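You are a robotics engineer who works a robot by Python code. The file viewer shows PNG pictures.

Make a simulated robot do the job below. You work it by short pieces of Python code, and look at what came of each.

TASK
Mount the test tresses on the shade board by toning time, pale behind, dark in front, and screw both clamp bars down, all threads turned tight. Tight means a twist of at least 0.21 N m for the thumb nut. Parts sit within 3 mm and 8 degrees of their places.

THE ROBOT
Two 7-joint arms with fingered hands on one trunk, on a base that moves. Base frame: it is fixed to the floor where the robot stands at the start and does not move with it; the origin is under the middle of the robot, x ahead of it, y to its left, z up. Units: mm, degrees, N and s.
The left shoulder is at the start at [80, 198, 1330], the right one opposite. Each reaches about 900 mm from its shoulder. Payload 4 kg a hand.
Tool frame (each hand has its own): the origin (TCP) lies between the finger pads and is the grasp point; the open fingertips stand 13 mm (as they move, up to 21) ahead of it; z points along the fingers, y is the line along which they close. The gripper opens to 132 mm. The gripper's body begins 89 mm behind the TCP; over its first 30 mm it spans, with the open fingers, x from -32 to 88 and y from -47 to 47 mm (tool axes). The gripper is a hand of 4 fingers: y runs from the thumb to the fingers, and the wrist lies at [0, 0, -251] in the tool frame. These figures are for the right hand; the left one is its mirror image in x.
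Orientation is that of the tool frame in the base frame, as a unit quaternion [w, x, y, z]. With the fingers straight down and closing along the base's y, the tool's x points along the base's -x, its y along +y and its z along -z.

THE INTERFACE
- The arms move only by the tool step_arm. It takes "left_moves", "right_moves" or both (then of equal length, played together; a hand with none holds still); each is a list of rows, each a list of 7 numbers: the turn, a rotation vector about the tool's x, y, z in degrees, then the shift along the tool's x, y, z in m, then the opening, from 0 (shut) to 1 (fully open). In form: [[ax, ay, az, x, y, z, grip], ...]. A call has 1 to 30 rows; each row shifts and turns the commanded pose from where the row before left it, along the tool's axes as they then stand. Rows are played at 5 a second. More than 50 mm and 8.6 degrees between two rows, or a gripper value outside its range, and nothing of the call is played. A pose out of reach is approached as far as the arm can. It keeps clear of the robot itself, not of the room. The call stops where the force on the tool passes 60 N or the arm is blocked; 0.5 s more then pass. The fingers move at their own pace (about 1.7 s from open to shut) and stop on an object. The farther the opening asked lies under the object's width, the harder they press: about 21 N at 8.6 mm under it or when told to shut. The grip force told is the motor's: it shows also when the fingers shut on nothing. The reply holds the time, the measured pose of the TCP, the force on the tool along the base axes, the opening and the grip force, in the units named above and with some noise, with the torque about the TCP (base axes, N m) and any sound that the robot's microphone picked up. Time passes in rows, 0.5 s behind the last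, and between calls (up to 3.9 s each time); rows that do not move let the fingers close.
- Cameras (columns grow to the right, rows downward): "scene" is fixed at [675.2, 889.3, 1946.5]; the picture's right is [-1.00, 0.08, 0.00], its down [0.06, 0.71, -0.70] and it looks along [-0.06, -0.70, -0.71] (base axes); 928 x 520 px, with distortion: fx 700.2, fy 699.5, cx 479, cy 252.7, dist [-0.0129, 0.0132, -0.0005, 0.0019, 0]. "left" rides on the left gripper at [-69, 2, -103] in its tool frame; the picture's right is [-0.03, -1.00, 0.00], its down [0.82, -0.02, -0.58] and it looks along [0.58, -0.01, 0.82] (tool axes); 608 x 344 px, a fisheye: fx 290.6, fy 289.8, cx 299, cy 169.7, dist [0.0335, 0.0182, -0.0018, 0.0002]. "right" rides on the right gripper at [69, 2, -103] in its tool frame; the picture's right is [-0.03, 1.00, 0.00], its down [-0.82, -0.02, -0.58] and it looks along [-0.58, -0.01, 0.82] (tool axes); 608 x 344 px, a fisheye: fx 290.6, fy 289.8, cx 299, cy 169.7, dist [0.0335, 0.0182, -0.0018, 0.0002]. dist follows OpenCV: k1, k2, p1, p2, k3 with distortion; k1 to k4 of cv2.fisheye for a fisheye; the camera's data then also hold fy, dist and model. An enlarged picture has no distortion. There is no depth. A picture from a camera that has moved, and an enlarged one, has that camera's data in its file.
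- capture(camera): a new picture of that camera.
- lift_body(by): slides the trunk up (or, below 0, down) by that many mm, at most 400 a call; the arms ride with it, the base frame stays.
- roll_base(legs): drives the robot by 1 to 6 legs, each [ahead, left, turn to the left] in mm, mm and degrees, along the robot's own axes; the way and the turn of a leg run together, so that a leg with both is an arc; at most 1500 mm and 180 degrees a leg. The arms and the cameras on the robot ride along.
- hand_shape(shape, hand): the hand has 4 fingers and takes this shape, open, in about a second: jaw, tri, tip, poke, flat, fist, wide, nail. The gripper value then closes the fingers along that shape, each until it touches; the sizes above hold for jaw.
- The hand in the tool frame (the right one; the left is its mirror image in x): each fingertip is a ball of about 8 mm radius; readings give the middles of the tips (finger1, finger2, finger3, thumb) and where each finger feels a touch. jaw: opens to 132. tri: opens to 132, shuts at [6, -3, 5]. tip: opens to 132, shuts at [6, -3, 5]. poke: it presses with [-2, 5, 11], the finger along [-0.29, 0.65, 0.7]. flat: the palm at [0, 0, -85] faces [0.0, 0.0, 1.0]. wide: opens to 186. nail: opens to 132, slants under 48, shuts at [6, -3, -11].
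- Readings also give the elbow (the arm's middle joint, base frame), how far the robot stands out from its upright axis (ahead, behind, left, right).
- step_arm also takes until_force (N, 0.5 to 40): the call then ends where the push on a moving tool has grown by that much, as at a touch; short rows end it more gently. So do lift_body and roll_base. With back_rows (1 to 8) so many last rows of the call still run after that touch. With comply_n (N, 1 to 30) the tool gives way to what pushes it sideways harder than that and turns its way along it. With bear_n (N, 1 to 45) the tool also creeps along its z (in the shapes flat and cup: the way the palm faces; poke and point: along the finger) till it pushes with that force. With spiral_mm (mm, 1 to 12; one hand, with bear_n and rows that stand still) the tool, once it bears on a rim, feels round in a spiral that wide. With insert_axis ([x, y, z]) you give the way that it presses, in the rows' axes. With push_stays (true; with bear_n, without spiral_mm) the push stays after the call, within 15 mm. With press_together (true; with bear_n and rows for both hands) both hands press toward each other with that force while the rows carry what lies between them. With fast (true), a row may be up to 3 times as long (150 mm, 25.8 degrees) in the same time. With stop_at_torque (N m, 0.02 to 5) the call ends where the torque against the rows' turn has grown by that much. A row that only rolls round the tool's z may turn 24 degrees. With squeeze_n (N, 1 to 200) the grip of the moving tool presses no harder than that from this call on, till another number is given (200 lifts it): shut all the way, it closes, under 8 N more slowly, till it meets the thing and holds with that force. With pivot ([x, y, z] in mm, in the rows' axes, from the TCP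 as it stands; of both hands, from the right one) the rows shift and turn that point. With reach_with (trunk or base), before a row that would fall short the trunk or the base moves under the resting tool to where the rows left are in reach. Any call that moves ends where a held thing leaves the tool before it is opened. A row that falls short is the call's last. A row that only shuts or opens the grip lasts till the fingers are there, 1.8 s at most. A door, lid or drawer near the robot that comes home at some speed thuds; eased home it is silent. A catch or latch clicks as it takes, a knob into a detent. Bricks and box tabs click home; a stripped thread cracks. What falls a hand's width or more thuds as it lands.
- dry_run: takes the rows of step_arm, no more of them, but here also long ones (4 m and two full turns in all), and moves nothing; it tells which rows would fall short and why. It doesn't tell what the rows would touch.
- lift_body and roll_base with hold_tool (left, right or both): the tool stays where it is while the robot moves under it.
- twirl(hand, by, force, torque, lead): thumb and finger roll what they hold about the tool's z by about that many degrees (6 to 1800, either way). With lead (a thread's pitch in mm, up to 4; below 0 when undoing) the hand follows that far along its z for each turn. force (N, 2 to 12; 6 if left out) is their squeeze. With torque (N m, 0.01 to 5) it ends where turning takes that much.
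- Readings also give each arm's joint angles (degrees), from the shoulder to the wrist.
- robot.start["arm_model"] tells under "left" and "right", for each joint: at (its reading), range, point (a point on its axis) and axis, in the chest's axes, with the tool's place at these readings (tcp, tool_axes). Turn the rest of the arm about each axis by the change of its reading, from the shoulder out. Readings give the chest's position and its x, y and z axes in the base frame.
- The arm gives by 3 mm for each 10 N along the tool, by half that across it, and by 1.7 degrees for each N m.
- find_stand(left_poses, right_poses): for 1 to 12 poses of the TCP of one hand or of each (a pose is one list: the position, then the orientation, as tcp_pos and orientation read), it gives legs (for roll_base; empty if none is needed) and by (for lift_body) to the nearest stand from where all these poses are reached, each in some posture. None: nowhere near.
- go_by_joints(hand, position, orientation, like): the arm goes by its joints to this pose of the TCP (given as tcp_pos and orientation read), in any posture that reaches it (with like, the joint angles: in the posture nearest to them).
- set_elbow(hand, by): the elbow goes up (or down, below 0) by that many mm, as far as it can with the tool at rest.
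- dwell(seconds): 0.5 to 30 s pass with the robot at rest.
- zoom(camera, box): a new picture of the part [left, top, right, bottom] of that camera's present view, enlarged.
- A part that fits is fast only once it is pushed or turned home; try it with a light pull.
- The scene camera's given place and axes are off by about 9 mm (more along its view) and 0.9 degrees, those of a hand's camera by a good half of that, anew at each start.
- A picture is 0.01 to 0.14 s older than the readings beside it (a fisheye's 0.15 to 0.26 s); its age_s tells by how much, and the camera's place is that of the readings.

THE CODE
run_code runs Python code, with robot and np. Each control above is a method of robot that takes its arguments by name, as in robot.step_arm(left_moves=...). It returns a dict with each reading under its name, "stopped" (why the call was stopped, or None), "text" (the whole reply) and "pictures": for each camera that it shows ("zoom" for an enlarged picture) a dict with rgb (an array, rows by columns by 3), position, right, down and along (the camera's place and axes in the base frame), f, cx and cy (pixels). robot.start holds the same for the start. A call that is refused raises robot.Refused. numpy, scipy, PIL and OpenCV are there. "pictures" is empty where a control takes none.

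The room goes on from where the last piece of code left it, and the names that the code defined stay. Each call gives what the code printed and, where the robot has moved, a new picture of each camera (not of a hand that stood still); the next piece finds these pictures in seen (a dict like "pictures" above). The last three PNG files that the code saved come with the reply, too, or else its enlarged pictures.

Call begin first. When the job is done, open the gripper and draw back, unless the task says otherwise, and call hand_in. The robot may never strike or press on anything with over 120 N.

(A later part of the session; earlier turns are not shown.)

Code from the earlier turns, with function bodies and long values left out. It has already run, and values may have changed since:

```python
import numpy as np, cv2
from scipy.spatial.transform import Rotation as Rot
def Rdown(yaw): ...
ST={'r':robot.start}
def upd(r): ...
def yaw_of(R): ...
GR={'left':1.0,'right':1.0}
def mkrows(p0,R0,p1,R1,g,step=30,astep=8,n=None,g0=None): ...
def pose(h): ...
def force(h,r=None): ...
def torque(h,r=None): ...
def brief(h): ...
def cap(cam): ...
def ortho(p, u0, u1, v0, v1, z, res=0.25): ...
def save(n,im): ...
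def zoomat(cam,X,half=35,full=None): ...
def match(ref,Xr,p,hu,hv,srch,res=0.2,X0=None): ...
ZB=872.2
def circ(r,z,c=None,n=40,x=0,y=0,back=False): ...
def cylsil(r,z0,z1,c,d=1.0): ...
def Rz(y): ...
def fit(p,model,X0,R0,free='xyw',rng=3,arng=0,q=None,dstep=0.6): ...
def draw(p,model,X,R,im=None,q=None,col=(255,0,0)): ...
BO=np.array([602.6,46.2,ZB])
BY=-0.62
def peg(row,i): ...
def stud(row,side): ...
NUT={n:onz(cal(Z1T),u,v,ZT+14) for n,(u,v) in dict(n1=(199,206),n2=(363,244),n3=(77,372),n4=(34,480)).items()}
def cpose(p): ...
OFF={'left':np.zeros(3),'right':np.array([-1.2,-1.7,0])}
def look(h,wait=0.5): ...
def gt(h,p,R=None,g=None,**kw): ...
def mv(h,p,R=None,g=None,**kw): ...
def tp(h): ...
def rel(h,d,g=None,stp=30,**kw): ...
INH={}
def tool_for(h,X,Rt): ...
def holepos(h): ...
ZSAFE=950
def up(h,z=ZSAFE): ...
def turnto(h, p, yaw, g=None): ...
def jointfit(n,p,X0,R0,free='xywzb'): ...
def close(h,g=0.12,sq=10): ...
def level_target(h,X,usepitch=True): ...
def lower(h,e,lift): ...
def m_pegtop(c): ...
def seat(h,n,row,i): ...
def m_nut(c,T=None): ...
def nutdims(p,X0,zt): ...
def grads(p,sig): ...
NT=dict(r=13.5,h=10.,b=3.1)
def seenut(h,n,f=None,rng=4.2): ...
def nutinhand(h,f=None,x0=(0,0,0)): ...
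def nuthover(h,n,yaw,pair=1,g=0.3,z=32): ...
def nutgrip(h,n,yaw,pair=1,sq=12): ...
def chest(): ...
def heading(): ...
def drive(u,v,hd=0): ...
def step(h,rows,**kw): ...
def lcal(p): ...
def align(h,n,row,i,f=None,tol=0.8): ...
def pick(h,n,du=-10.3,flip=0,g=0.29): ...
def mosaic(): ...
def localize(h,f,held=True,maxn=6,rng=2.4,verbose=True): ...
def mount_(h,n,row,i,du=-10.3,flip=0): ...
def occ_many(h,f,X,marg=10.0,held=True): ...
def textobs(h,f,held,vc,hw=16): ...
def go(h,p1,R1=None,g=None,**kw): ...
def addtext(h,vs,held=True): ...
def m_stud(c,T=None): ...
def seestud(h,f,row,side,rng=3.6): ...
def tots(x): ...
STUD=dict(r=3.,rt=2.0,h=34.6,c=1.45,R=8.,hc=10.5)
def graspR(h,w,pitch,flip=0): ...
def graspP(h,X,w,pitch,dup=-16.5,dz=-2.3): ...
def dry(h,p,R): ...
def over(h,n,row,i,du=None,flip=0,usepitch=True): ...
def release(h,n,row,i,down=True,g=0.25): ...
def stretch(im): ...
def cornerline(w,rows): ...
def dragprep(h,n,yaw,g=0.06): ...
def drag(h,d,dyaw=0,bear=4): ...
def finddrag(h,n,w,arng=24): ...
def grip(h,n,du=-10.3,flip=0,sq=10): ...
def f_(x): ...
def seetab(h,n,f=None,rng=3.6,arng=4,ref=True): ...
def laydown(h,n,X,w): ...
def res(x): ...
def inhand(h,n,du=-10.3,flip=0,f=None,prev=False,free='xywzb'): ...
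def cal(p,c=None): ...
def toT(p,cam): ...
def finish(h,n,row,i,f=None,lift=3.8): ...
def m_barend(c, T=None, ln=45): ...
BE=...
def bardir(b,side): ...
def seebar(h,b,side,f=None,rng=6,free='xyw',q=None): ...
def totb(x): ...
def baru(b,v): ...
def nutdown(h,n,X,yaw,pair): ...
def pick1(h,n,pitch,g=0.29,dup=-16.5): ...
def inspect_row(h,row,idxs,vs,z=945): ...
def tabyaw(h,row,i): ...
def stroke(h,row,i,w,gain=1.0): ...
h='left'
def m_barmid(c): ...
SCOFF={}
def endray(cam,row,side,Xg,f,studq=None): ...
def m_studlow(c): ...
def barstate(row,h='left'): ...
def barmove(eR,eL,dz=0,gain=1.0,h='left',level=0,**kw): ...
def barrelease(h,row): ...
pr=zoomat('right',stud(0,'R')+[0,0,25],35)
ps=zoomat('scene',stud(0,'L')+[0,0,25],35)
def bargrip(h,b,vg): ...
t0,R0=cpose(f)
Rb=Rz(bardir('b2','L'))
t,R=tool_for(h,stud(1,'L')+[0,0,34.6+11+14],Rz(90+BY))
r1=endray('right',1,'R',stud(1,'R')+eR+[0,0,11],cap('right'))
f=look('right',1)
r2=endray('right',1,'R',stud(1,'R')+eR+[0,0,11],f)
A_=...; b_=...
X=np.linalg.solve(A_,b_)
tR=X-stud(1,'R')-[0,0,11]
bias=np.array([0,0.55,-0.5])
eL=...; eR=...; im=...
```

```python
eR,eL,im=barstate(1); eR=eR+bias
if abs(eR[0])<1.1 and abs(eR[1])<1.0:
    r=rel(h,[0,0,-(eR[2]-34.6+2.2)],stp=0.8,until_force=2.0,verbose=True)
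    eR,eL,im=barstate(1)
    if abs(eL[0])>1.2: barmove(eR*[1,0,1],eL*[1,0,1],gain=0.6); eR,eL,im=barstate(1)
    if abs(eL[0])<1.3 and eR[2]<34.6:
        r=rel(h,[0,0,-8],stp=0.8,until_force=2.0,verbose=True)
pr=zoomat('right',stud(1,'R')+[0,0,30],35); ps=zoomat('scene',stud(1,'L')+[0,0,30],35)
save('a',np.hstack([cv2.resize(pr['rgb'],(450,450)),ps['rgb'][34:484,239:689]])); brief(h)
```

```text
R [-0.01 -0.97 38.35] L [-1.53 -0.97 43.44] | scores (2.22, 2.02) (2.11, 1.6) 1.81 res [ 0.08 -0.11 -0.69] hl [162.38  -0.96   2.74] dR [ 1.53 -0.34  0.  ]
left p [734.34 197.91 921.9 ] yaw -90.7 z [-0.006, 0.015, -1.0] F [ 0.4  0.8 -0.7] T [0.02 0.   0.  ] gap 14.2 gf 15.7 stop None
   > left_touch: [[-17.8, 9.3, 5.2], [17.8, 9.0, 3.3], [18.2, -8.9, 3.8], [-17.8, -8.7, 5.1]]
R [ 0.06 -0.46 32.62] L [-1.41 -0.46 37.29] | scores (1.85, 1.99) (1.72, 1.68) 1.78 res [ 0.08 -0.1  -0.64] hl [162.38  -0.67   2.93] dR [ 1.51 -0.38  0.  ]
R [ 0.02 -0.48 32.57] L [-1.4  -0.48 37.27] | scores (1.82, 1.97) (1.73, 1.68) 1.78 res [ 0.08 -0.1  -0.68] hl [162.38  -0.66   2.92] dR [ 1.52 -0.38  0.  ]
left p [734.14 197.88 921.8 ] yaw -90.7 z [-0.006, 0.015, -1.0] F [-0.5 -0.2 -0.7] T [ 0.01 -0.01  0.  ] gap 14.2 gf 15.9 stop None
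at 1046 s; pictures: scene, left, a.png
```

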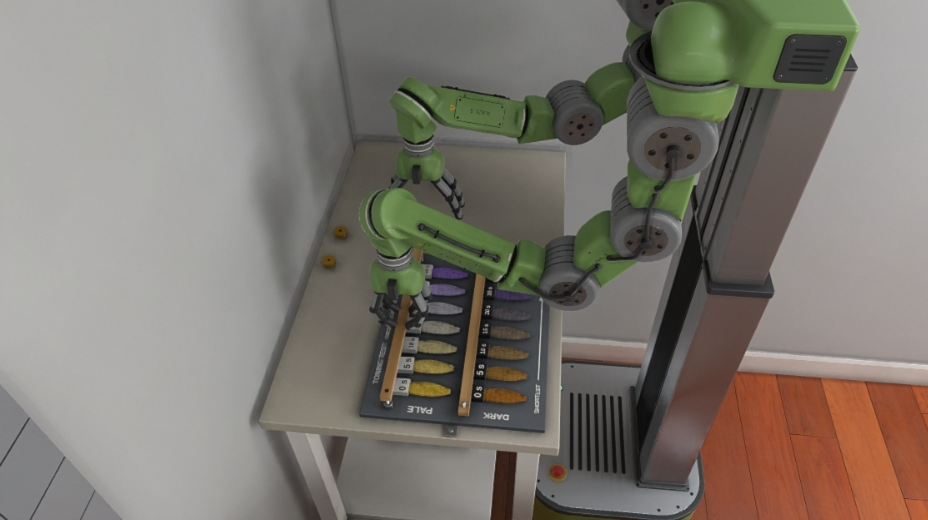

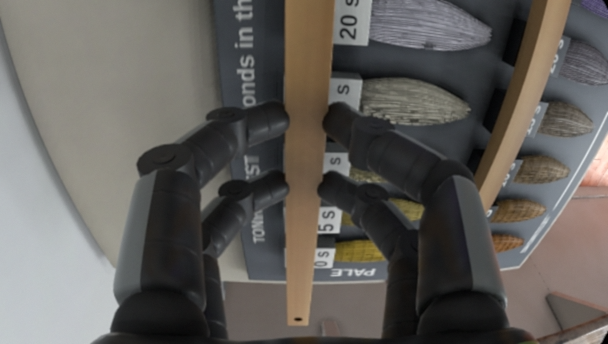

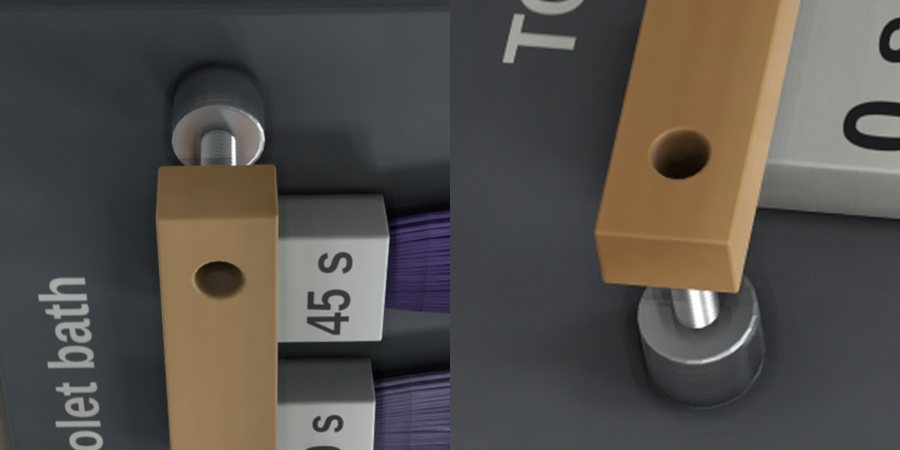

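```python
for k in range(4):
    if abs(eL[0])<1.15: break
    barmove(eR*[1,0,1],eL*[1,0,1],gain=0.5); eR,eL,im=barstate(1)
if abs(eL[0])<1.3 and eR[2]<34.6:
    r=rel(h,[0,0,-8],stp=0.8,until_force=2.0,verbose=True)
pr=zoomat('right',stud(1,'R')+[0,0,30],35); ps=zoomat('scene',stud(1,'L')+[0,0,30],35)
save('a',np.hstack([cv2.resize(pr['rgb'],(450,450)),ps['rgb'][34:484,239:689]])); brief(h)
```

```text
R [ 0.96 -0.09 32.68] L [-0.3  -0.07 37.73] | scores (1.85, 1.94) (1.7, 1.72) 1.79 res [ 0.19 -0.24 -1.58] hl [162.38  -0.6    2.82] dR [ 1.53 -0.41  0.  ]
left p [735.38 199.43 912.6 ] yaw -90.7 z [-0.006, 0.015, -1.0] F [ 0.3 -0.6 -1.2] T [-0.03 -0.03 -0.02] gap 14.3 gf 16.0 stop None
   > left_touch: [[-18.6, 10.2, 5.2], [18.6, 8.8, 4.1], [18.6, -9.3, 4.1], [-18.3, -7.9, 4.6]]
left p [735.38 199.43 912.6 ] yaw -90.7 z [-0.006, 0.015, -1.0] F [ 0.3 -0.6 -1.2] T [-0.03 -0.03 -0.02] gap 14.3 gf 16.0 stop None
at 1050 s; pictures: scene, left, a.png
```

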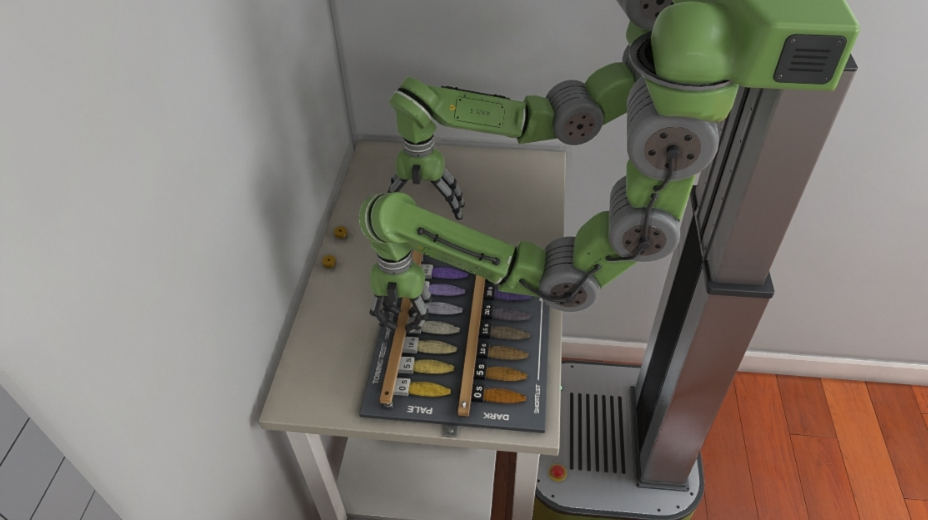

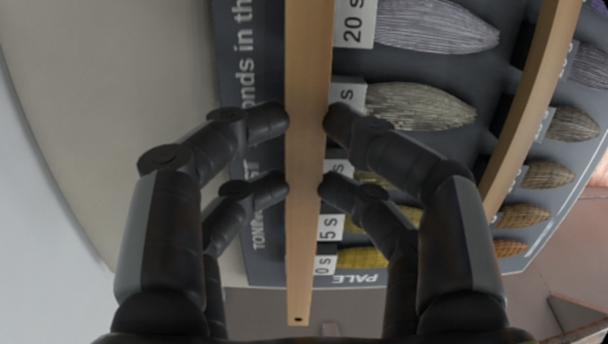

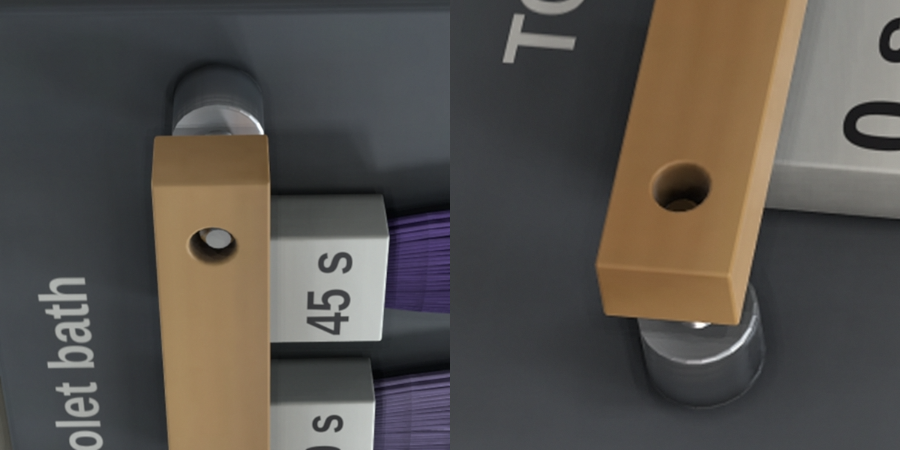

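```python
p,R=pose(h); R1=Rot.from_rotvec([np.radians(-0.8),0,0]).as_matrix()@R
r=step(h,mkrows(p,R,p+[0,0,-9],R1,GR[h],1.0),until_force=4); brief(h)
if not r['stopped']: r=rel(h,[0,0,-9],stp=0.8,until_force=3)
look(h); zz=tp(h)[2]-ZB; print(zz)
if zz<28.5:
    barrelease(h,1)
    pr=zoomat('right',stud(1,'R')+[0,0,25],35); ps=zoomat('scene',stud(1,'L')+[0,0,25],35)
    X,R,s=fit(pr,m_barend,stud(1,'R')+[1.5,-0.4,22],Rz(BY-90),'xyw',rng=2.4); print('R end',X-stud(1,'R')-[1.5,-0.4,0],s)
    X,R,s=fit(ps,m_barend,stud(1,'L')+SCOFF[('scene',1,'L')]+[0,0,22],Rz(BY+90),'xyw',rng=2.4); print('L end',X-stud(1,'L')-SCOFF[('scene',1,'L')],s)
    save('a',np.hstack([cv2.resize(pr['rgb'],(450,450)),ps['rgb'][34:484,239:689]]))
    up(h,980); gt(h,[700,380,990],Rdown(210),g=0.3); gt(h,[620,500,1000],Rdown(180))
```

```text
left p [735.31 198.7  904.4 ] yaw -91.1 z [-0.005, 0.007, -1.0] F [ 0.1 -0.1 -0.7] T [ 0.01 -0.03 -0.03] gap 14.3 gf 16.2 stop None
left p [736.24 199.18 897.9 ] yaw -91.2 z [-0.006, 0.005, -1.0] F [-0.2  0.1 -0.2] T [-0.02  0.02 -0.01] gap 14.3 gf 16.1 stop stopped in row 12 (left hand): the force on the tool changed by as much as was asked; the commanded pose now lies on the row's line, as far along as the tool got
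   > left_touch: [[-18.4, 9.4, 4.8], [18.5, 8.9, 4.4], [18.7, -8.9, 4.0], [-18.0, -8.0, 5.3]]
   > stopped in row 12 (left hand): the force on the tool changed by as much as was asked; the commanded pose now lies on the row's line, as far along as the tool got
26.164536305140132
R end [-1.7   2.19 22.  ] 1.7526887150433477
L end [ 1.03  0.01 22.  ] 1.8159430327833457
at 1064 s; pictures: scene, left, a.png
```

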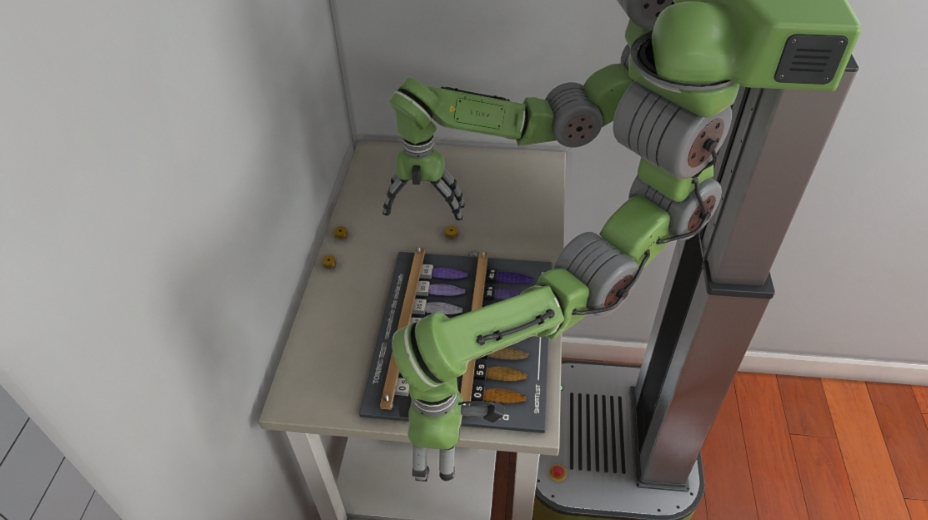

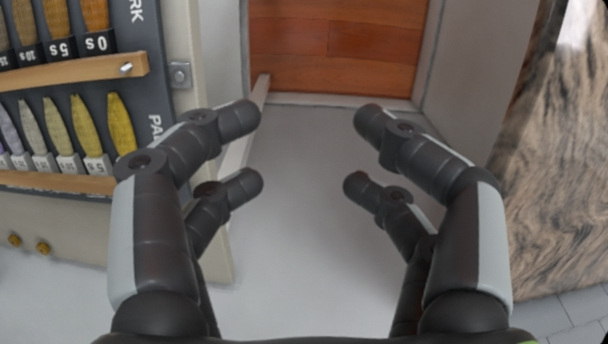

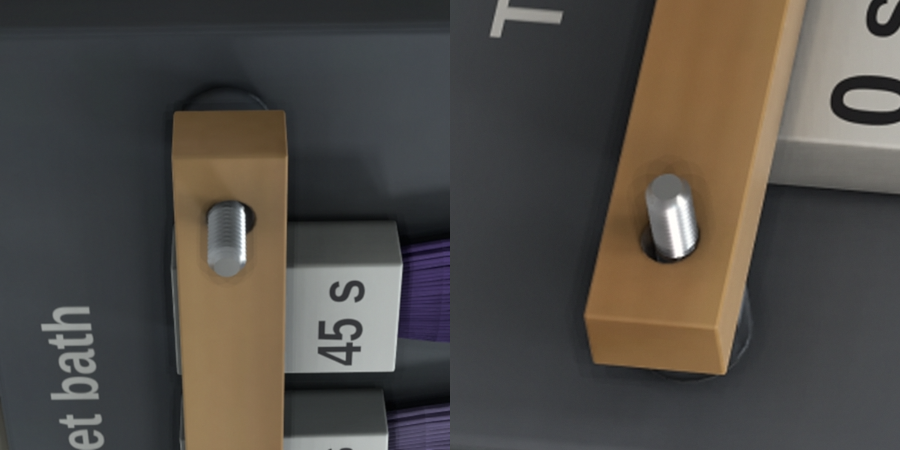

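```python
h='right'
def nutgrip(h,n,yaw,pair=1,sq=12,hi=1.8):
    X=NUT[n]; R=Rdown(yaw); sx=18*pair*(1 if h=='right' else -1); off=R[:,0]*sx-[0,0,hi]
    gt(h,X-off+[0,0,6],R,stp=10); mv(h,X-off,R,stp=2,until_force=2.5)
    for k in range(4):
        f=look(h); t,_=cpose(f); p=zoomat(h,NUT[n],28,f); p['chan']='n'
        X,_,s=fit(p,m_nut,NUT[n],np.eye(3),'xy',rng=2.4); X2,_,s2=fit(p,m_nut,X,np.eye(3),'xyz',rng=0); X=(X+X2)/2
        e=X-off-t; print('centre err',e,'%.2f'%s2); el=R.T@e
        if abs(el[0])<0.8 and abs(el[1])<1.5 and abs(el[2])<1.0: break
        rel(h,e*0.8)
    r=step(h,[[0,0,0,0,0,0,0.05]]*3,squeeze_n=sq); print(r[h+'_finger_gap'],r[h+'_gripper_force'],r.get(h+'_touch'))
    rel(h,[0,0,16],stp=8); rel(h,[0,0,24])
    return nutinhand(h,x0=(sx,0,hi))
up(h); gt(h,[740,-150,ZSAFE],Rdown(30),g=0.3)
a=nuthover(h,'n2',0); b=nutgrip(h,'n2',0); save('a',np.hstack([a,b])); brief(h)
up(h,960); S0=stud(0,'R')
gt(h,[620,-60,960],Rdown(70)); gt(h,[S0[0]-5,S0[1]-15,960],Rdown(140)); gt(h,[S0[0]-15,S0[1]-9,960],Rdown(205)); print(ST['r']['right_joint angles'])
print([l for l in ST['r']['text'].split('\n') if 'allow' in l])
for d in (24,12,8):
    try: print(d,robot.dry_run(right_moves=[[0,0,d,0,0,0,0.05]]*min(30,int(280/d)),pivot=[18,0,0])['text'])
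    except Exception as e: print(d,repr(e))
```

```text
n2 [ 733.18 -253.41  877.2 ] 2.23 [ 733.19 -253.41  877.17] 2.23
centre err [-0.63  0.58  0.46] 2.20
19.6 11.8 [[18.0, 14.9, 5.3], None, None, [18.6, -12.6, 4.9]]
nut in hand [18.51  0.77  2.29] 1.53 | free [18.47  0.75  2.43] [ 0.23 -0.51 -0.  ] 1.54
right p [ 752.11 -251.26  917.8 ] yaw 0.4 z [-0.006, 0.001, -1.0] F [ 0.2 -0.1 -0.8] T [0.   0.   0.06] gap 19.2 gf 12.1 stop None
[-36.3, -48.2, 85.9, 68.8, 129.0, 135.3, -129.7]
["right joints allow a turn about the tool's z of: [320.0, -40.0]"]
24 every row is in reach
right fingertips at the last pose, as now bent (base frame): [[615.0, -92.0, 954.0], [615.0, -130.0, 958.0], [603.0, -134.0, 958.0], [581.0, -105.0, 954.0]]
12 every row is in reach
right fingertips at the last pose, as now bent (base frame): [[616.0, -96.0, 954.0], [608.0, -133.0, 958.0], [596.0, -135.0, 958.0], [580.0, -101.0, 954.0]]
8 every row is in reach
right fingertips at the last pose, as now bent (base frame): [[611.0, -85.0, 954.0], [626.0, -120.0, 958.0], [617.0, -128.0, 958.0], [584.0, -111.0, 954.0]]
at 1084 s; pictures: scene, right, a.png
```

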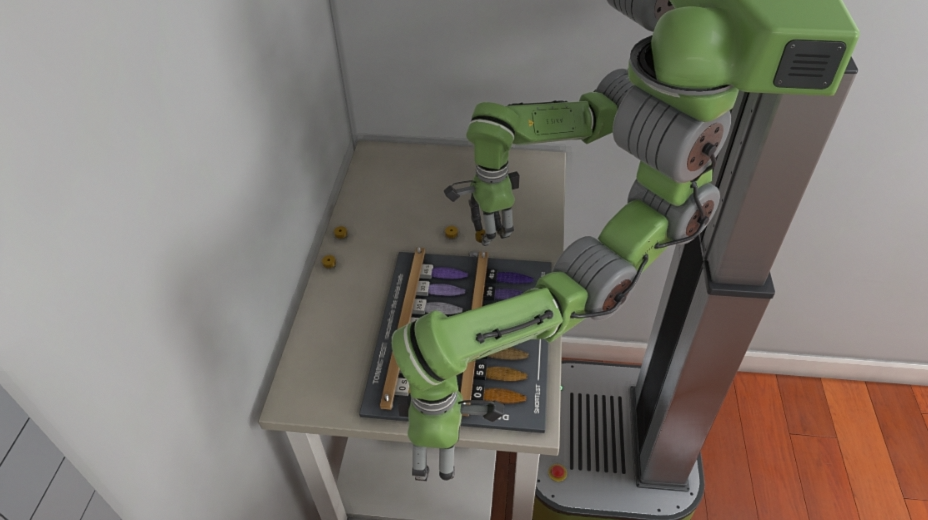

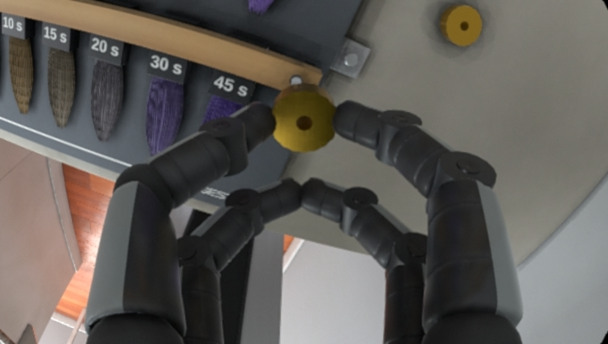

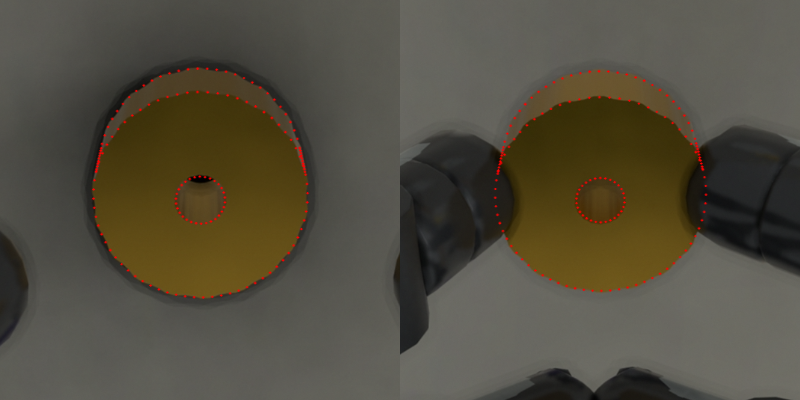

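```python
print(brief('right'))
print(INH, OFF)
print({k:v for k,v in ST['r'].items() if k not in ('pictures','text')})
```

```text
right p [588.85   3.46 960.7 ] yaw -154.5 z [0.006, -0.006, -1.0] F [ 0.4  0.3 -0.4] T [-0.    0.02  0.04] gap 18.8 gf 11.3 stop None
None
{'right': (array([18.51,  0.77,  2.29]), array([[-1.  , -0.01,  0.01],
       [-0.01,  1.  ,  0.  ],
       [-0.01,  0.  , -1.  ]])), 'left': (array([162.38,  -1.46,   2.6 ]), array([[ 1.  , -0.01, -0.  ],
       [-0.01, -1.  , -0.  ],
       [-0.  ,  0.  , -1.  ]]))} {'left': array([-1.21, -2.92,  0.46]), 'right': array([-1.56, -2.43,  0.47])}
{'stopped': None, 'clock': 1083.8, 'left_tcp_pos': [702.9, 383.3, 997.7], 'left_orientation': [0.002, 0.996, -0.091, 0.002], 'left_wrist_force': [-0.2, 0.0, -0.3], 'left_ft_torque': [0.02, -0.03, 0.0], 'left_finger_gap': 40.4, 'left_gripper_force': 0.0, 'left_shape': 'jaw', 'left_fingertips': [[-17.7, 28.2, 4.6], [18.2, 28.0, 4.7], [19.3, -28.0, 4.9], [-18.5, -27.6, 5.2]], 'left_joint angles': [45.4, -18.3, 76.4, 54.7, 119.8, 148.3, -15.8], 'left_elbow': [462.2, 213.7, 1163.4], 'right_tcp_pos': [579.8, -102.9, 960.7], 'right_orientation': [0.004, 0.991, 0.131, 0.002], 'right_wrist_force': [0.4, 0.2, -0.4], 'right_ft_torque': [0.0, 0.02, 0.04], 'right_finger_gap': 18.8, 'right_gripper_force': 11.3, 'right_shape': 'jaw', 'right_fingertips': [[17.4, 19.5, 4.6], [-18.6, 5.4, 1.0], [-17.8, -5.4, 1.6], [18.2, -17.4, 5.0]], 'right_touch': [[18.6, 14.4, 5.4], None, None, [18.6, -12.2, 4.3]], 'right_joint angles': [-36.3, -48.2, 85.9, 68.8, 129.0, 135.3, -129.7], 'right_elbow': [303.4, -235.1, 1160.3], "right joints allow a turn about the tool's z of": [320.0, -40.0], 'trunk travel left (down, up)': [-795.0, 45.0], 'robot x, y, heading': [256.8, -29.0, -10.3], 'stands out':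 [422.0, 275.0, 552.0, 353.0], 'chest position': [257.1, -27.1, 1381.3], 'chest axes': [[0.9836, -0.1801, -0.0012], [0.1801, 0.9836, -0.0009], [0.0013, 0.0007, 1.0]], 'short': False, 'ok': np.True_}
at 1084 s; pictures: none, as the robot has not moved
```

```python
print(NT, BO, BY)
h='right'
f=look(h); S=stud(0,'R')+[0,0,34.6]; print(stud(0,'R'),S)
```

```text
{'r': 13.5, 'h': 10.0, 'b': 3.1} [602.6  46.2 872.2] -0.62
[602.2   9.2 872.2] [602.2   9.2 906.8]
at 1084 s; pictures: scene
```

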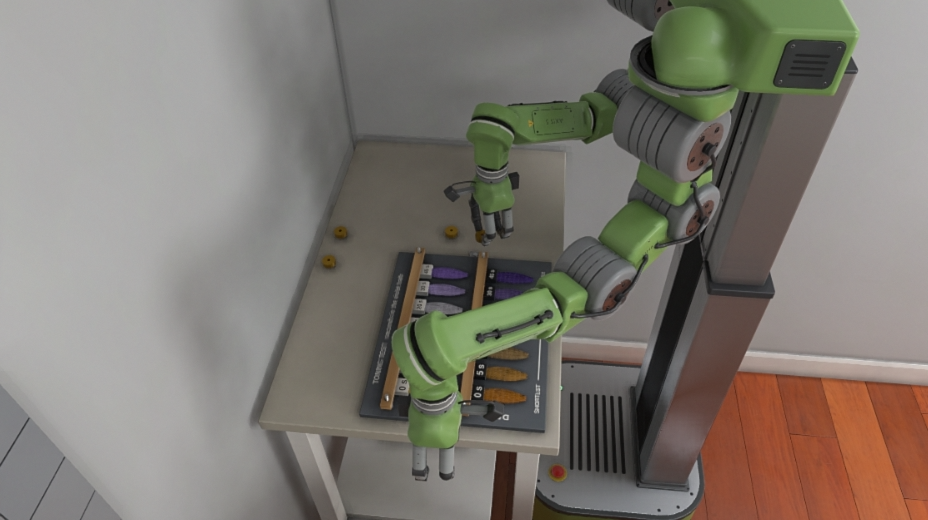

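```python
from PIL import Image
p=zoomat(h,S,35,f)
q=cal(p)
im=p['rgb'].copy()
def m_studtop(c):
    T=STUD
    return np.vstack([circ(T['rt'],T['h'],n=24),circ(T['r'],T['h']-T['c'],c,n=30),cylsil(T['r'],23,T['h']-T['c'],c,0.5)])
im=draw(p,m_studtop,stud(0,'R'),np.eye(3))
print(im.shape, STUD)
save('a',im); save('b',f['rgb'])
print(tp(h), holepos(h)[0])
```

```text
(608, 608, 3) {'r': 3.0, 'rt': 2.0, 'h': 34.6, 'c': 1.45, 'R': 8.0, 'hc': 10.5}
[587.73   0.74 959.76] [604.81   7.91 957.46]
at 1084 s; pictures: a.png, b.png
```

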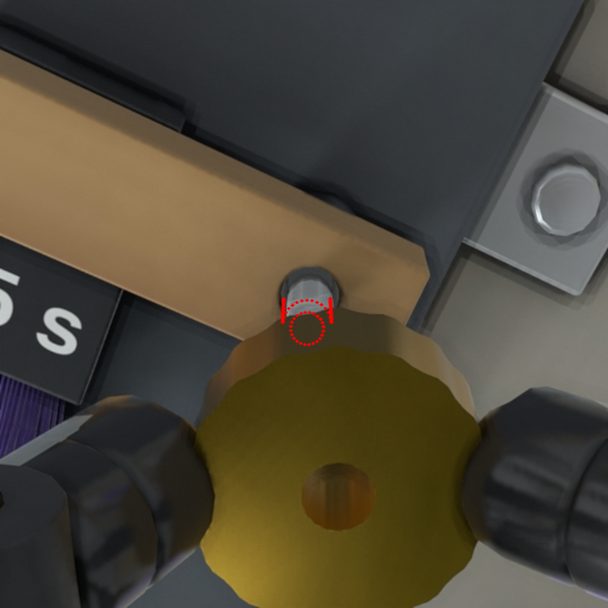

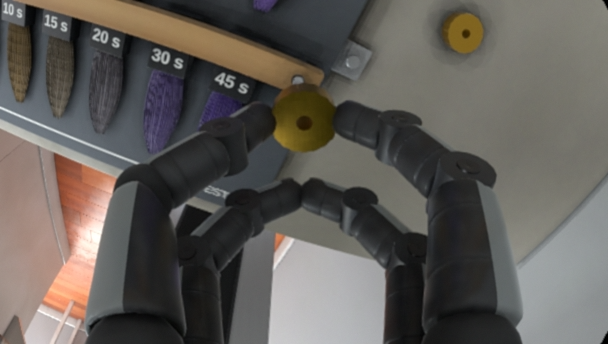

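```python
def m_studtop(c):
    T=STUD
    return np.vstack([circ(T['rt'],0,n=24),circ(T['r'],-T['c'],c,n=30),cylsil(T['r'],-9,-T['c'],c,0.4)])
STP={(r_,s_):stud(r_,s_)+[0,0,34.6] for r_ in (0,1) for s_ in 'LR'}
def seestud(h,key,f=None,rng=2.4):
    f=f or look(h); t,R=cpose(f); S=STP[key]
    mid=(S+t+R@INH[h][0])/2
    p=zoomat(h,mid,26,f)
    X,_,s=fit(p,m_studtop,S,np.eye(3),'xy',rng=rng,dstep=0.3)
    im=draw(p,m_studtop,X,np.eye(3))
    p['chan']='n'
    N0=t+R@INH[h][0]
    N,Rn,s2=fit(p,m_nut,N0,np.eye(3),'xy',rng=1.2,dstep=0.4)
    N3,R3,s3=fit(p,m_nut,N,np.eye(3),'xyzab',rng=0)
    im=draw(p,m_nut,N,Rn,im,col=(0,255,0))
    print('stud',X,'%.2f'%s,'in tool',R.T@(X-t),'| nut in tool',R.T@(N-t),'%.2f'%s2,'free',R.T@(N3-t),Rot.from_matrix(R3).as_euler('xyz',degrees=True),'| stud-nut',X-N)
    return X,N,im,p
key=(0,'R'); R=Rdown(205)
t=STP[key]-R@(INH[h][0]+[16,0,16+3])
gt(h,t+[0,0,10],R,stp=12); mv(h,t,R,stp=2,until_force=3)
X,N,im,p=seestud(h,key); save('a',im); brief(h)
```

```text
stud [602.52   8.82 906.8 ] 2.34 in tool [34.95  2.03 20.75] | nut in tool [18.65  1.78  2.29] 1.60 free [18.39  1.71  3.05] [-1.11  0.69 -0.01] | stud-nut [ 14.86   6.62 -18.49]
right p [569.48  -2.34 925.6 ] yaw -155.4 z [-0.003, 0.003, -1.0] F [ 0.4  0.8 -0.6] T [0.03 0.02 0.01] gap 18.8 gf 12.2 stop None
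at 1088 s; pictures: scene, right, a.png
```

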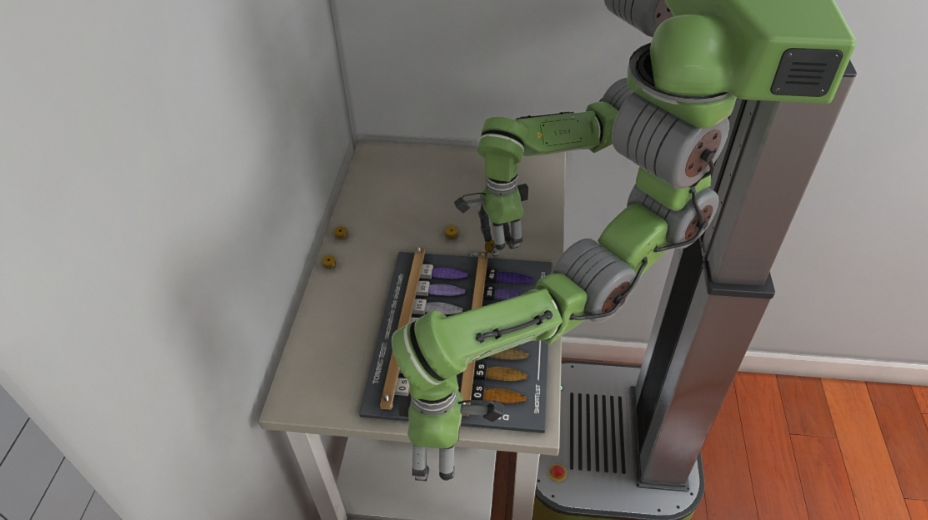

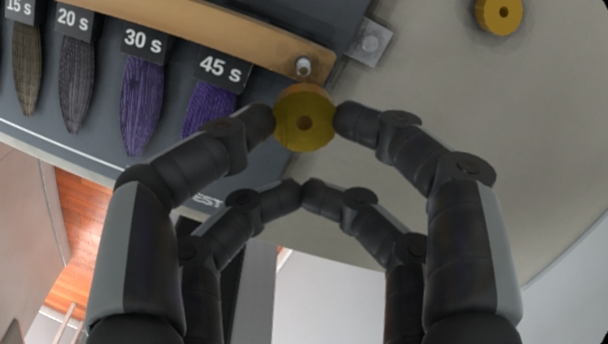

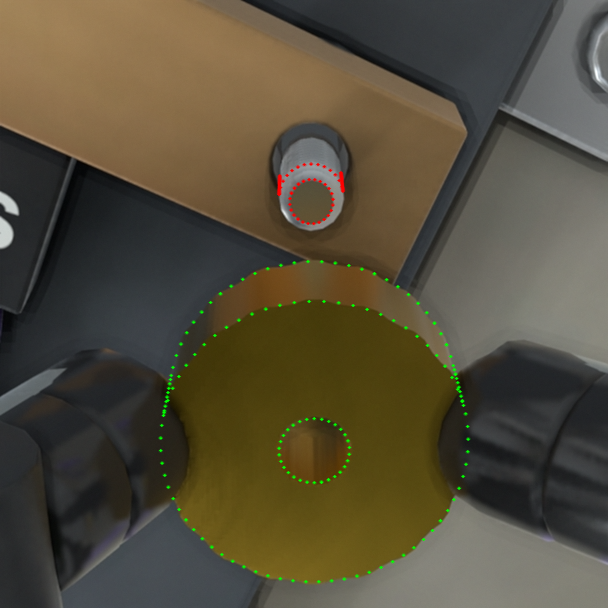

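```python
def marks(key):
    row,side=key
    idx=(6,5) if side=='R' else (0,1)
    return idx
print([peg(0,i) for i in (0,1,5,6)])
f0=look(h); X,N,im,p=seestud(h,key,f0); S0=X.copy()
# reference patch: label of the nearest tab
pg=min([peg(0,i) for i in range(7)],key=lambda a:np.linalg.norm(a[:2]-S0[:2]))
L0=np.array([pg[0]-19,pg[1],ZB+11]); ref=cal(zoomat(h,L0,24,f0))
a=ortho(ref,L0[0]-14,L0[0]+14,L0[1]-20,L0[1]+20,L0[2],0.1)
d=S0-N; d[2]=0
rel(h,d,stp=8)
def relerr(h,ref,L0,S0,hu=7,hv=14):
    f=look(h); t,R=cpose(f)
    z=cal(zoomat(h,L0,24,f)); L,s=match(ref,L0,z,hu,hv,4,0.1)
    N0=t+R@INH[h][0]; p=zoomat(h,N0,24,f); p['chan']='n'
    N,Rn,s2=fit(p,m_nut,N0,np.eye(3),'xy',rng=1.6,dstep=0.4)
    S=S0+(L-L0); e=S-N
    print('label shift',L-L0,'%.2f'%s,'nut in tool',R.T@(N-t),'%.2f'%s2,'stud-nut',e)
    return e,z,f
e,z,f=relerr(h,ref,L0,S0)
b=ortho(z,L0[0]-14,L0[0]+14,L0[1]-20,L0[1]+20,L0[2],0.1)
save('a',np.hstack([a,b])); brief(h)
```

```text
[array([605.59, 322.18, 872.2 ]), array([605.09, 276.19, 872.2 ]), array([603.1,  92.2, 872.2]), array([602.6,  46.2, 872.2])]
stud [602.47   8.94 906.8 ] 2.32 in tool [35.    1.71 20.95] | nut in tool [18.65  1.74  2.29] 1.59 free [18.44  1.73  2.87] [-1.13  0.63 -0.01] | stud-nut [ 14.79   6.91 -18.69]
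label shift [-0.05  0.44  0.  ] 0.92 nut in tool [18.64  1.59  2.29] 1.55 stud-nut [  0.23  -0.06 -18.5 ]
right p [584.2    5.55 926.5 ] yaw -155.2 z [-0.001, 0.002, -1.0] F [-0.2 -0.1  0.5] T [-0.03  0.01 -0.01] gap 18.8 gf 12.0 stop None
at 1090 s; pictures: scene, right, a.png
```

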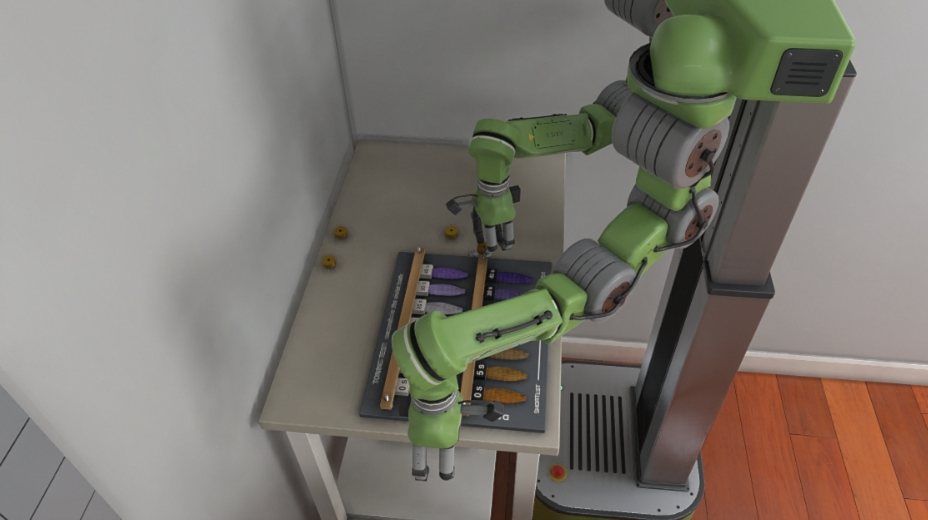

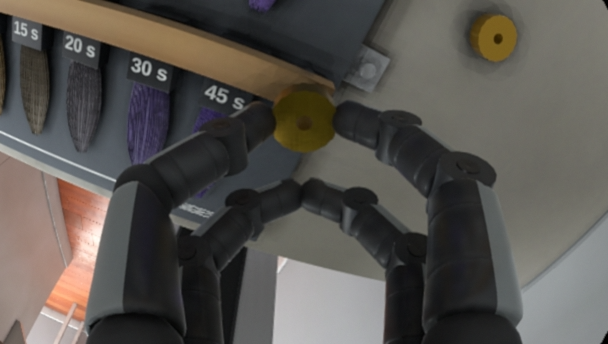

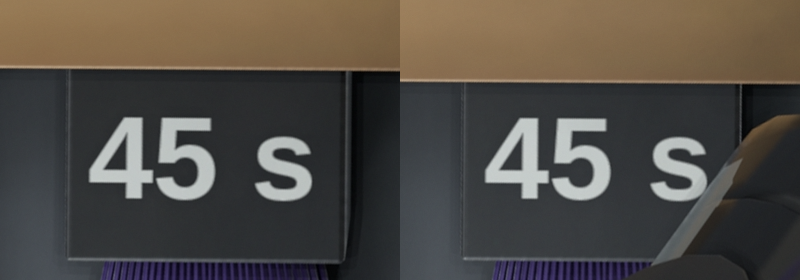

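```python
z0=tp(h)[2]
r=step(h,[[0,0,0,0,0,0.0007,GR[h]]]*10,until_force=2.5); brief(h); print(r['text'][:1500])
e,z,f=relerr(h,ref,L0,S0); brief(h)
```

```text
right p [584.14   3.1  919.8 ] yaw -155.2 z [-0.001, 0.002, -1.0] F [ 0.2 -0.9  0.3] T [ 0.03  0.02 -0.05] gap 18.8 gf 12.4 stop None
clock: 1091.7
left_tcp_pos: [703.1, 383.6, 997.8]
left_orientation: [0.001, 0.996, -0.091, 0.002]
left_wrist_force: [0.3, 0.0, 0.7]
left_ft_torque: [0.01, -0.05, -0.01]
left_finger_gap: 40.4
left_gripper_force: 0.0
left_shape: jaw
left_fingertips: [[-17.7, 28.2, 4.6], [18.2, 28.0, 4.7], [19.3, -28.0, 4.9], [-18.5, -27.6, 5.2]]
left_joint angles: [45.4, -18.5, 78.9, 53.4, 118.4, 150.1, -17.2]
left_elbow: [459.9, 216.8, 1161.5]
right_tcp_pos: [575.1, -102.4, 919.8]
right_orientation: [-0.001, 0.992, 0.125, 0.0]
right_wrist_force: [0.0, -0.9, 0.3]
right_ft_torque: [0.03, 0.01, -0.05]
right_finger_gap: 18.8
right_gripper_force: 12.4
right_shape: jaw
right_fingertips: [[17.4, 19.5, 4.6], [-18.6, 5.4, 1.0], [-17.8, -5.4, 1.6], [18.2, -17.4, 5.0]]
right_touch: [[18.3, 15.1, 4.3], -, -, [19.2, -12.8, 4.5]]
right_joint angles: [-36.4, -44.6, 77.1, 72.1, 131.8, 131.9, -126.5]
right_elbow: [301.0, -234.0, 1131.5]
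right joints allow a turn about the tool's z of: [320.0, -50.0]
trunk travel left (down, up): [-784.0, 56.0]
robot x, y, heading: [256.8, -29.0, -10.3]
stands out: [421.0, 275.0, 552.0, 349.0]
chest position: [258.5, -27.7, 1371.1]
chest axes: [[0.9836, -0.1801, -0.0012], [0.1801, 0.9836, -0.001], [0.0014, 0.0007, 1.0]]
label shift [1.07 0.04 0.  ] 0.89 nut in tool [18.61  1.31  2.29] 1.58 stud-nut [ -0.18   0.11 -11.7 ]
right p [584.24   3.12 919.8 ] yaw -155.2 z [-0.001, 0.002, -1.0] F [ 0.2  0.7 -0.1] T [ 0.03  0.03 -0.03] gap 18.8 gf 12.8 stop None
at 1092 s; pictures: scene, right, 2236_zoom.png, 2237_zoom.png
```

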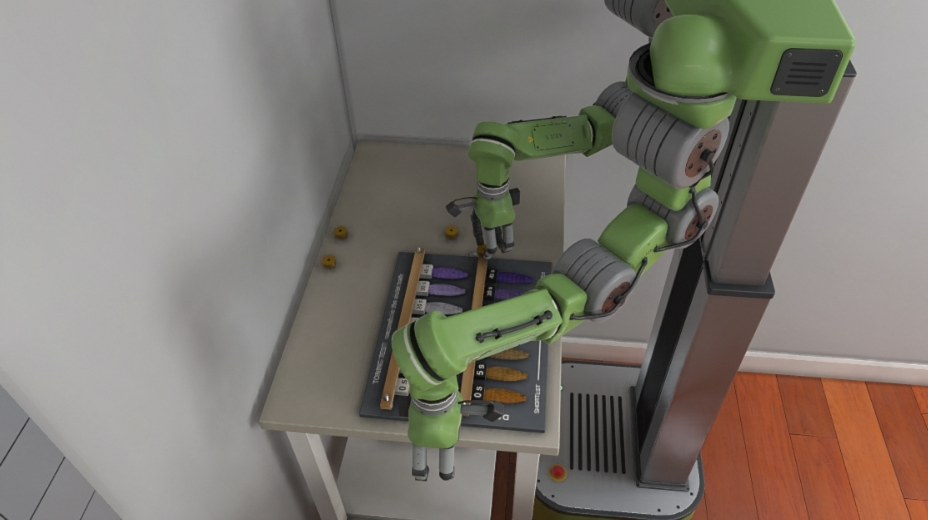

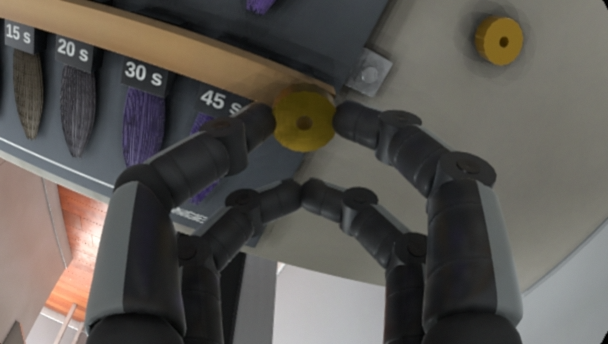

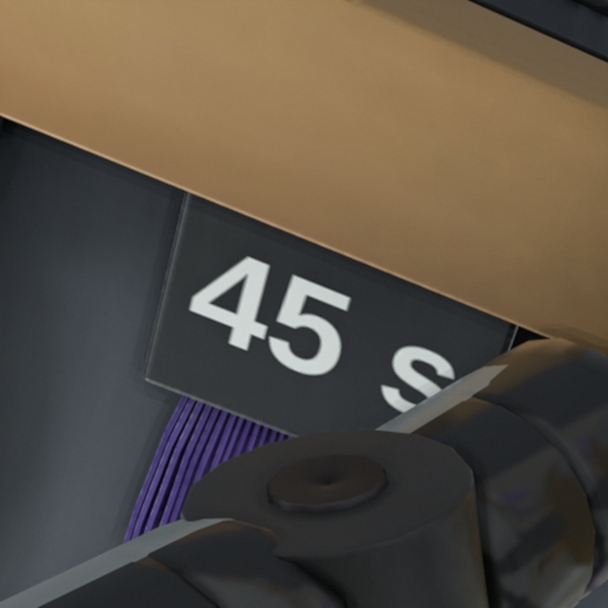

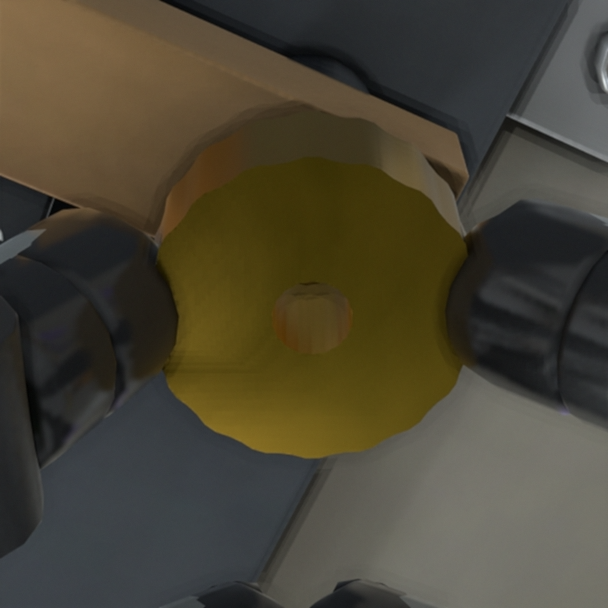

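```python
r=step(h,[[0,0,0,0,0,0.0006,GR[h]]]*10,until_force=2.5); brief(h); print(r['right_touch'], r['right_fingertips'])
e,z,f=relerr(h,ref,L0,S0); brief(h); save('a',f['rgb'])
```

```text
right p [585.05   3.67 918.6 ] yaw -155.2 z [0.0, 0.0, -1.0] F [ 2.1  1.6 -2. ] T [-0.    0.01  0.05] gap 18.8 gf 11.6 stop stopped in row 4 (right hand): the force on the tool changed by as much as was asked; the commanded pose now lies on the row's line, as far along as the tool got
[[18.0, 14.1, 4.1], None, None, [18.8, -12.1, 4.8]] [[17.4, 19.5, 4.6], [-18.6, 5.4, 1.0], [-17.8, -5.4, 1.6], [18.1, -17.0, 4.9]]
label shift [-0.19  1.01  0.  ] 0.85 nut in tool [19.33  0.99  2.29] 1.73 stud-nut [-0.79 -0.52 -9.51]
right p [585.05   3.67 918.6 ] yaw -155.2 z [0.0, 0.0, -1.0] F [ 2.1  2.6 -1. ] T [-0.02 -0.01  0.02] gap 18.8 gf 12.1 stop None
at 1094 s; pictures: scene, a.png
```

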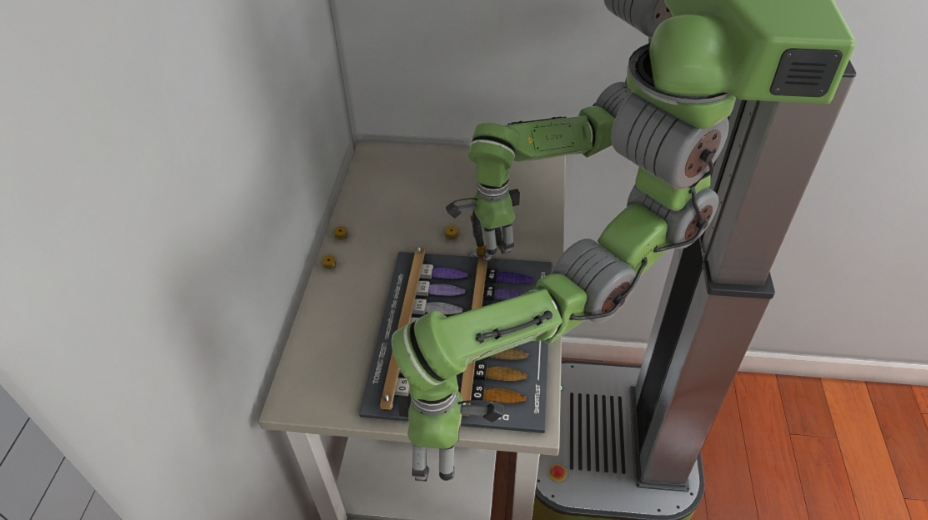

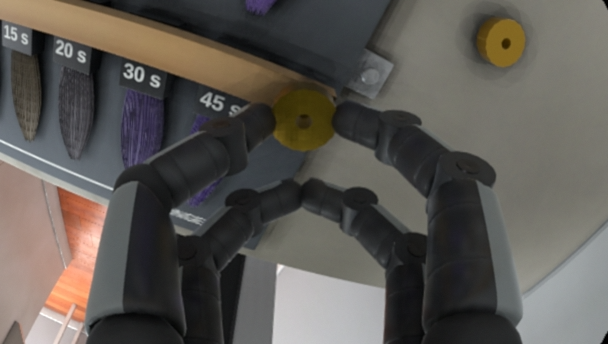

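```python
def nutstate(h,N0=None,f=None,show=True,rng=1.6):
    f=f or look(h); t,R=cpose(f)
    if N0 is None: N0=t+R@INH[h][0]
    p=zoomat(h,N0,24,f); p['chan']='n'
    N,Rn,s=fit(p,m_nut,N0,np.eye(3),'xy',rng=rng,dstep=0.4)
    N2,_,s2=fit(p,m_nut,N,np.eye(3),'xyz',rng=0)
    N3,R3,s3=fit(p,m_nut,N2,np.eye(3),'xyzab',rng=0)
    print('nut',N2,'tool',R.T@(N2-t),'%.2f'%s2,'| free',N3,Rot.from_matrix(R3).as_euler('xyz',degrees=True)[:2],'%.2f'%s3,'| top-ZB %.1f'%(N2[2]-ZB))
    return N2,draw(p,m_nut,N3,R3),R.T@(N2-t)
N,im,nt=nutstate(h); save('a',im)
r=upd(robot.dwell(seconds=1)); brief(h)
```

```text
nut [602.94  10.37 916.24] tool [19.3   1.06  2.45] 1.72 | free [602.86  10.33 916.04] [-0.22  0.42] 1.72 | top-ZB 44.0
right p [585.08   3.48 918.7 ] yaw -155.2 z [-0.001, 0.002, -1.0] F [ 2.4  0.7 -0.4] T [-0.02 -0.   -0.01] gap 18.3 gf 11.9 stop None
at 1095 s; pictures: scene, a.png
```

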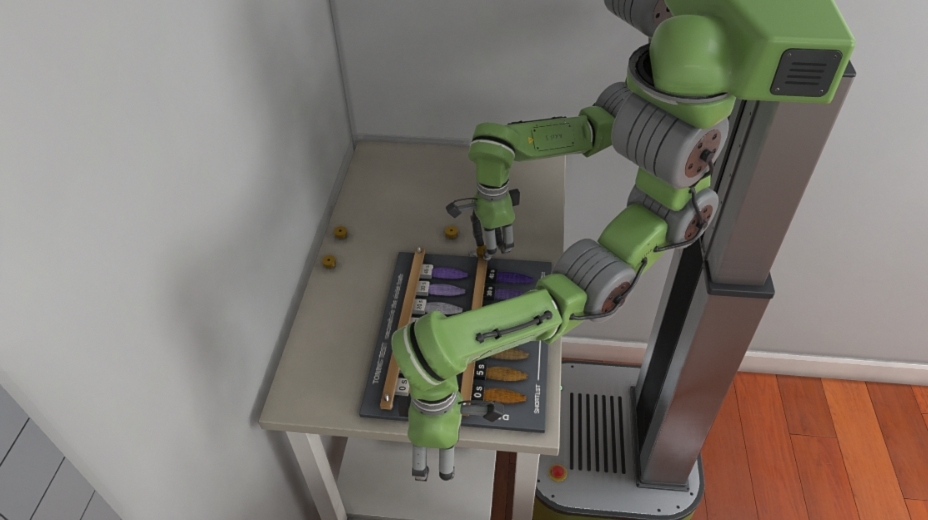

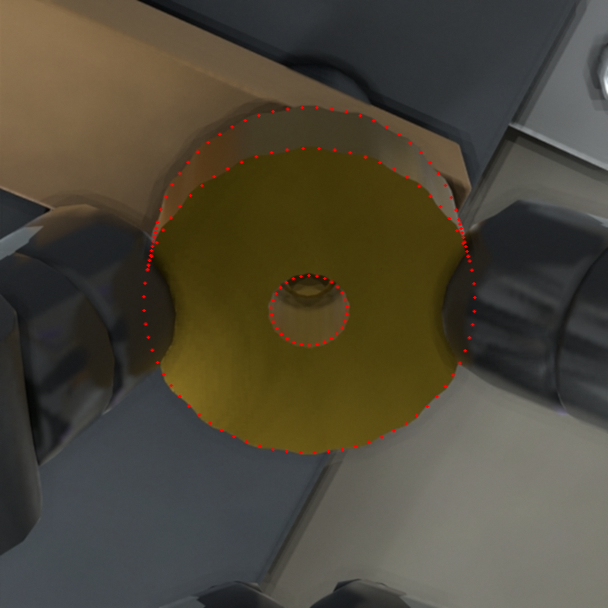

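```python
def tq(h,piv):
    # torque about the nut axis (vertical, + = against tightening), from wrist reading
    t,R=pose(h); F=force(h); T=torque(h); rv=R@np.array(piv,float)/1000
    return (T-np.cross(rv,F))[2]
PIV=[19.0,1.0,0.0]
def st(h,piv):
    t,R=pose(h); a=t+R@np.array(piv); r=ST['r']
    print('axis',a,'yaw %.1f'%yaw_of(R),'F',force(h),'Tz %.3f'%torque(h)[2],'Tnut %.3f'%tq(h,piv),'gap',r[h+'_finger_gap'],'gf',r[h+'_gripper_force'],'J7',r[h+'_joint angles'][6],r[h+'_touch'] if h+'_touch' in r else None, r['stopped'])
st(h,PIV)
r=step(h,[[0,0,8,0,0,0,GR[h]]]*12,pivot=PIV,bear_n=2.5,stop_at_torque=0.2); st(h,PIV)
N,im,nt=nutstate(h); save('a',im)
```

```text
axis [602.76  10.53 918.7 ] yaw -155.2 F [ 2.4   0.75 -0.4 ] Tz -0.010 Tnut -0.006 gap 18.3 gf 11.9 J7 -126.2 [[18.1, 14.2, 5.0], None, None, [19.0, -13.3, 5.1]] None
axis [602.98   9.35 917.1 ] yaw 108.4 F [ 0.02 -1.22  2.  ] Tz 0.060 Tnut 0.066 gap 17.7 gf 11.8 J7 -35.6 [[18.0, 14.4, 5.0], None, None, [19.1, -12.8, 5.1]] None
nut [603.69   6.79 915.5 ] tool [19.17  0.77  1.93] 1.87 | free [603.7    6.79 915.47] [0.34 0.4 ] 1.87 | top-ZB 43.3
at 1099 s; pictures: scene, right, a.png
```

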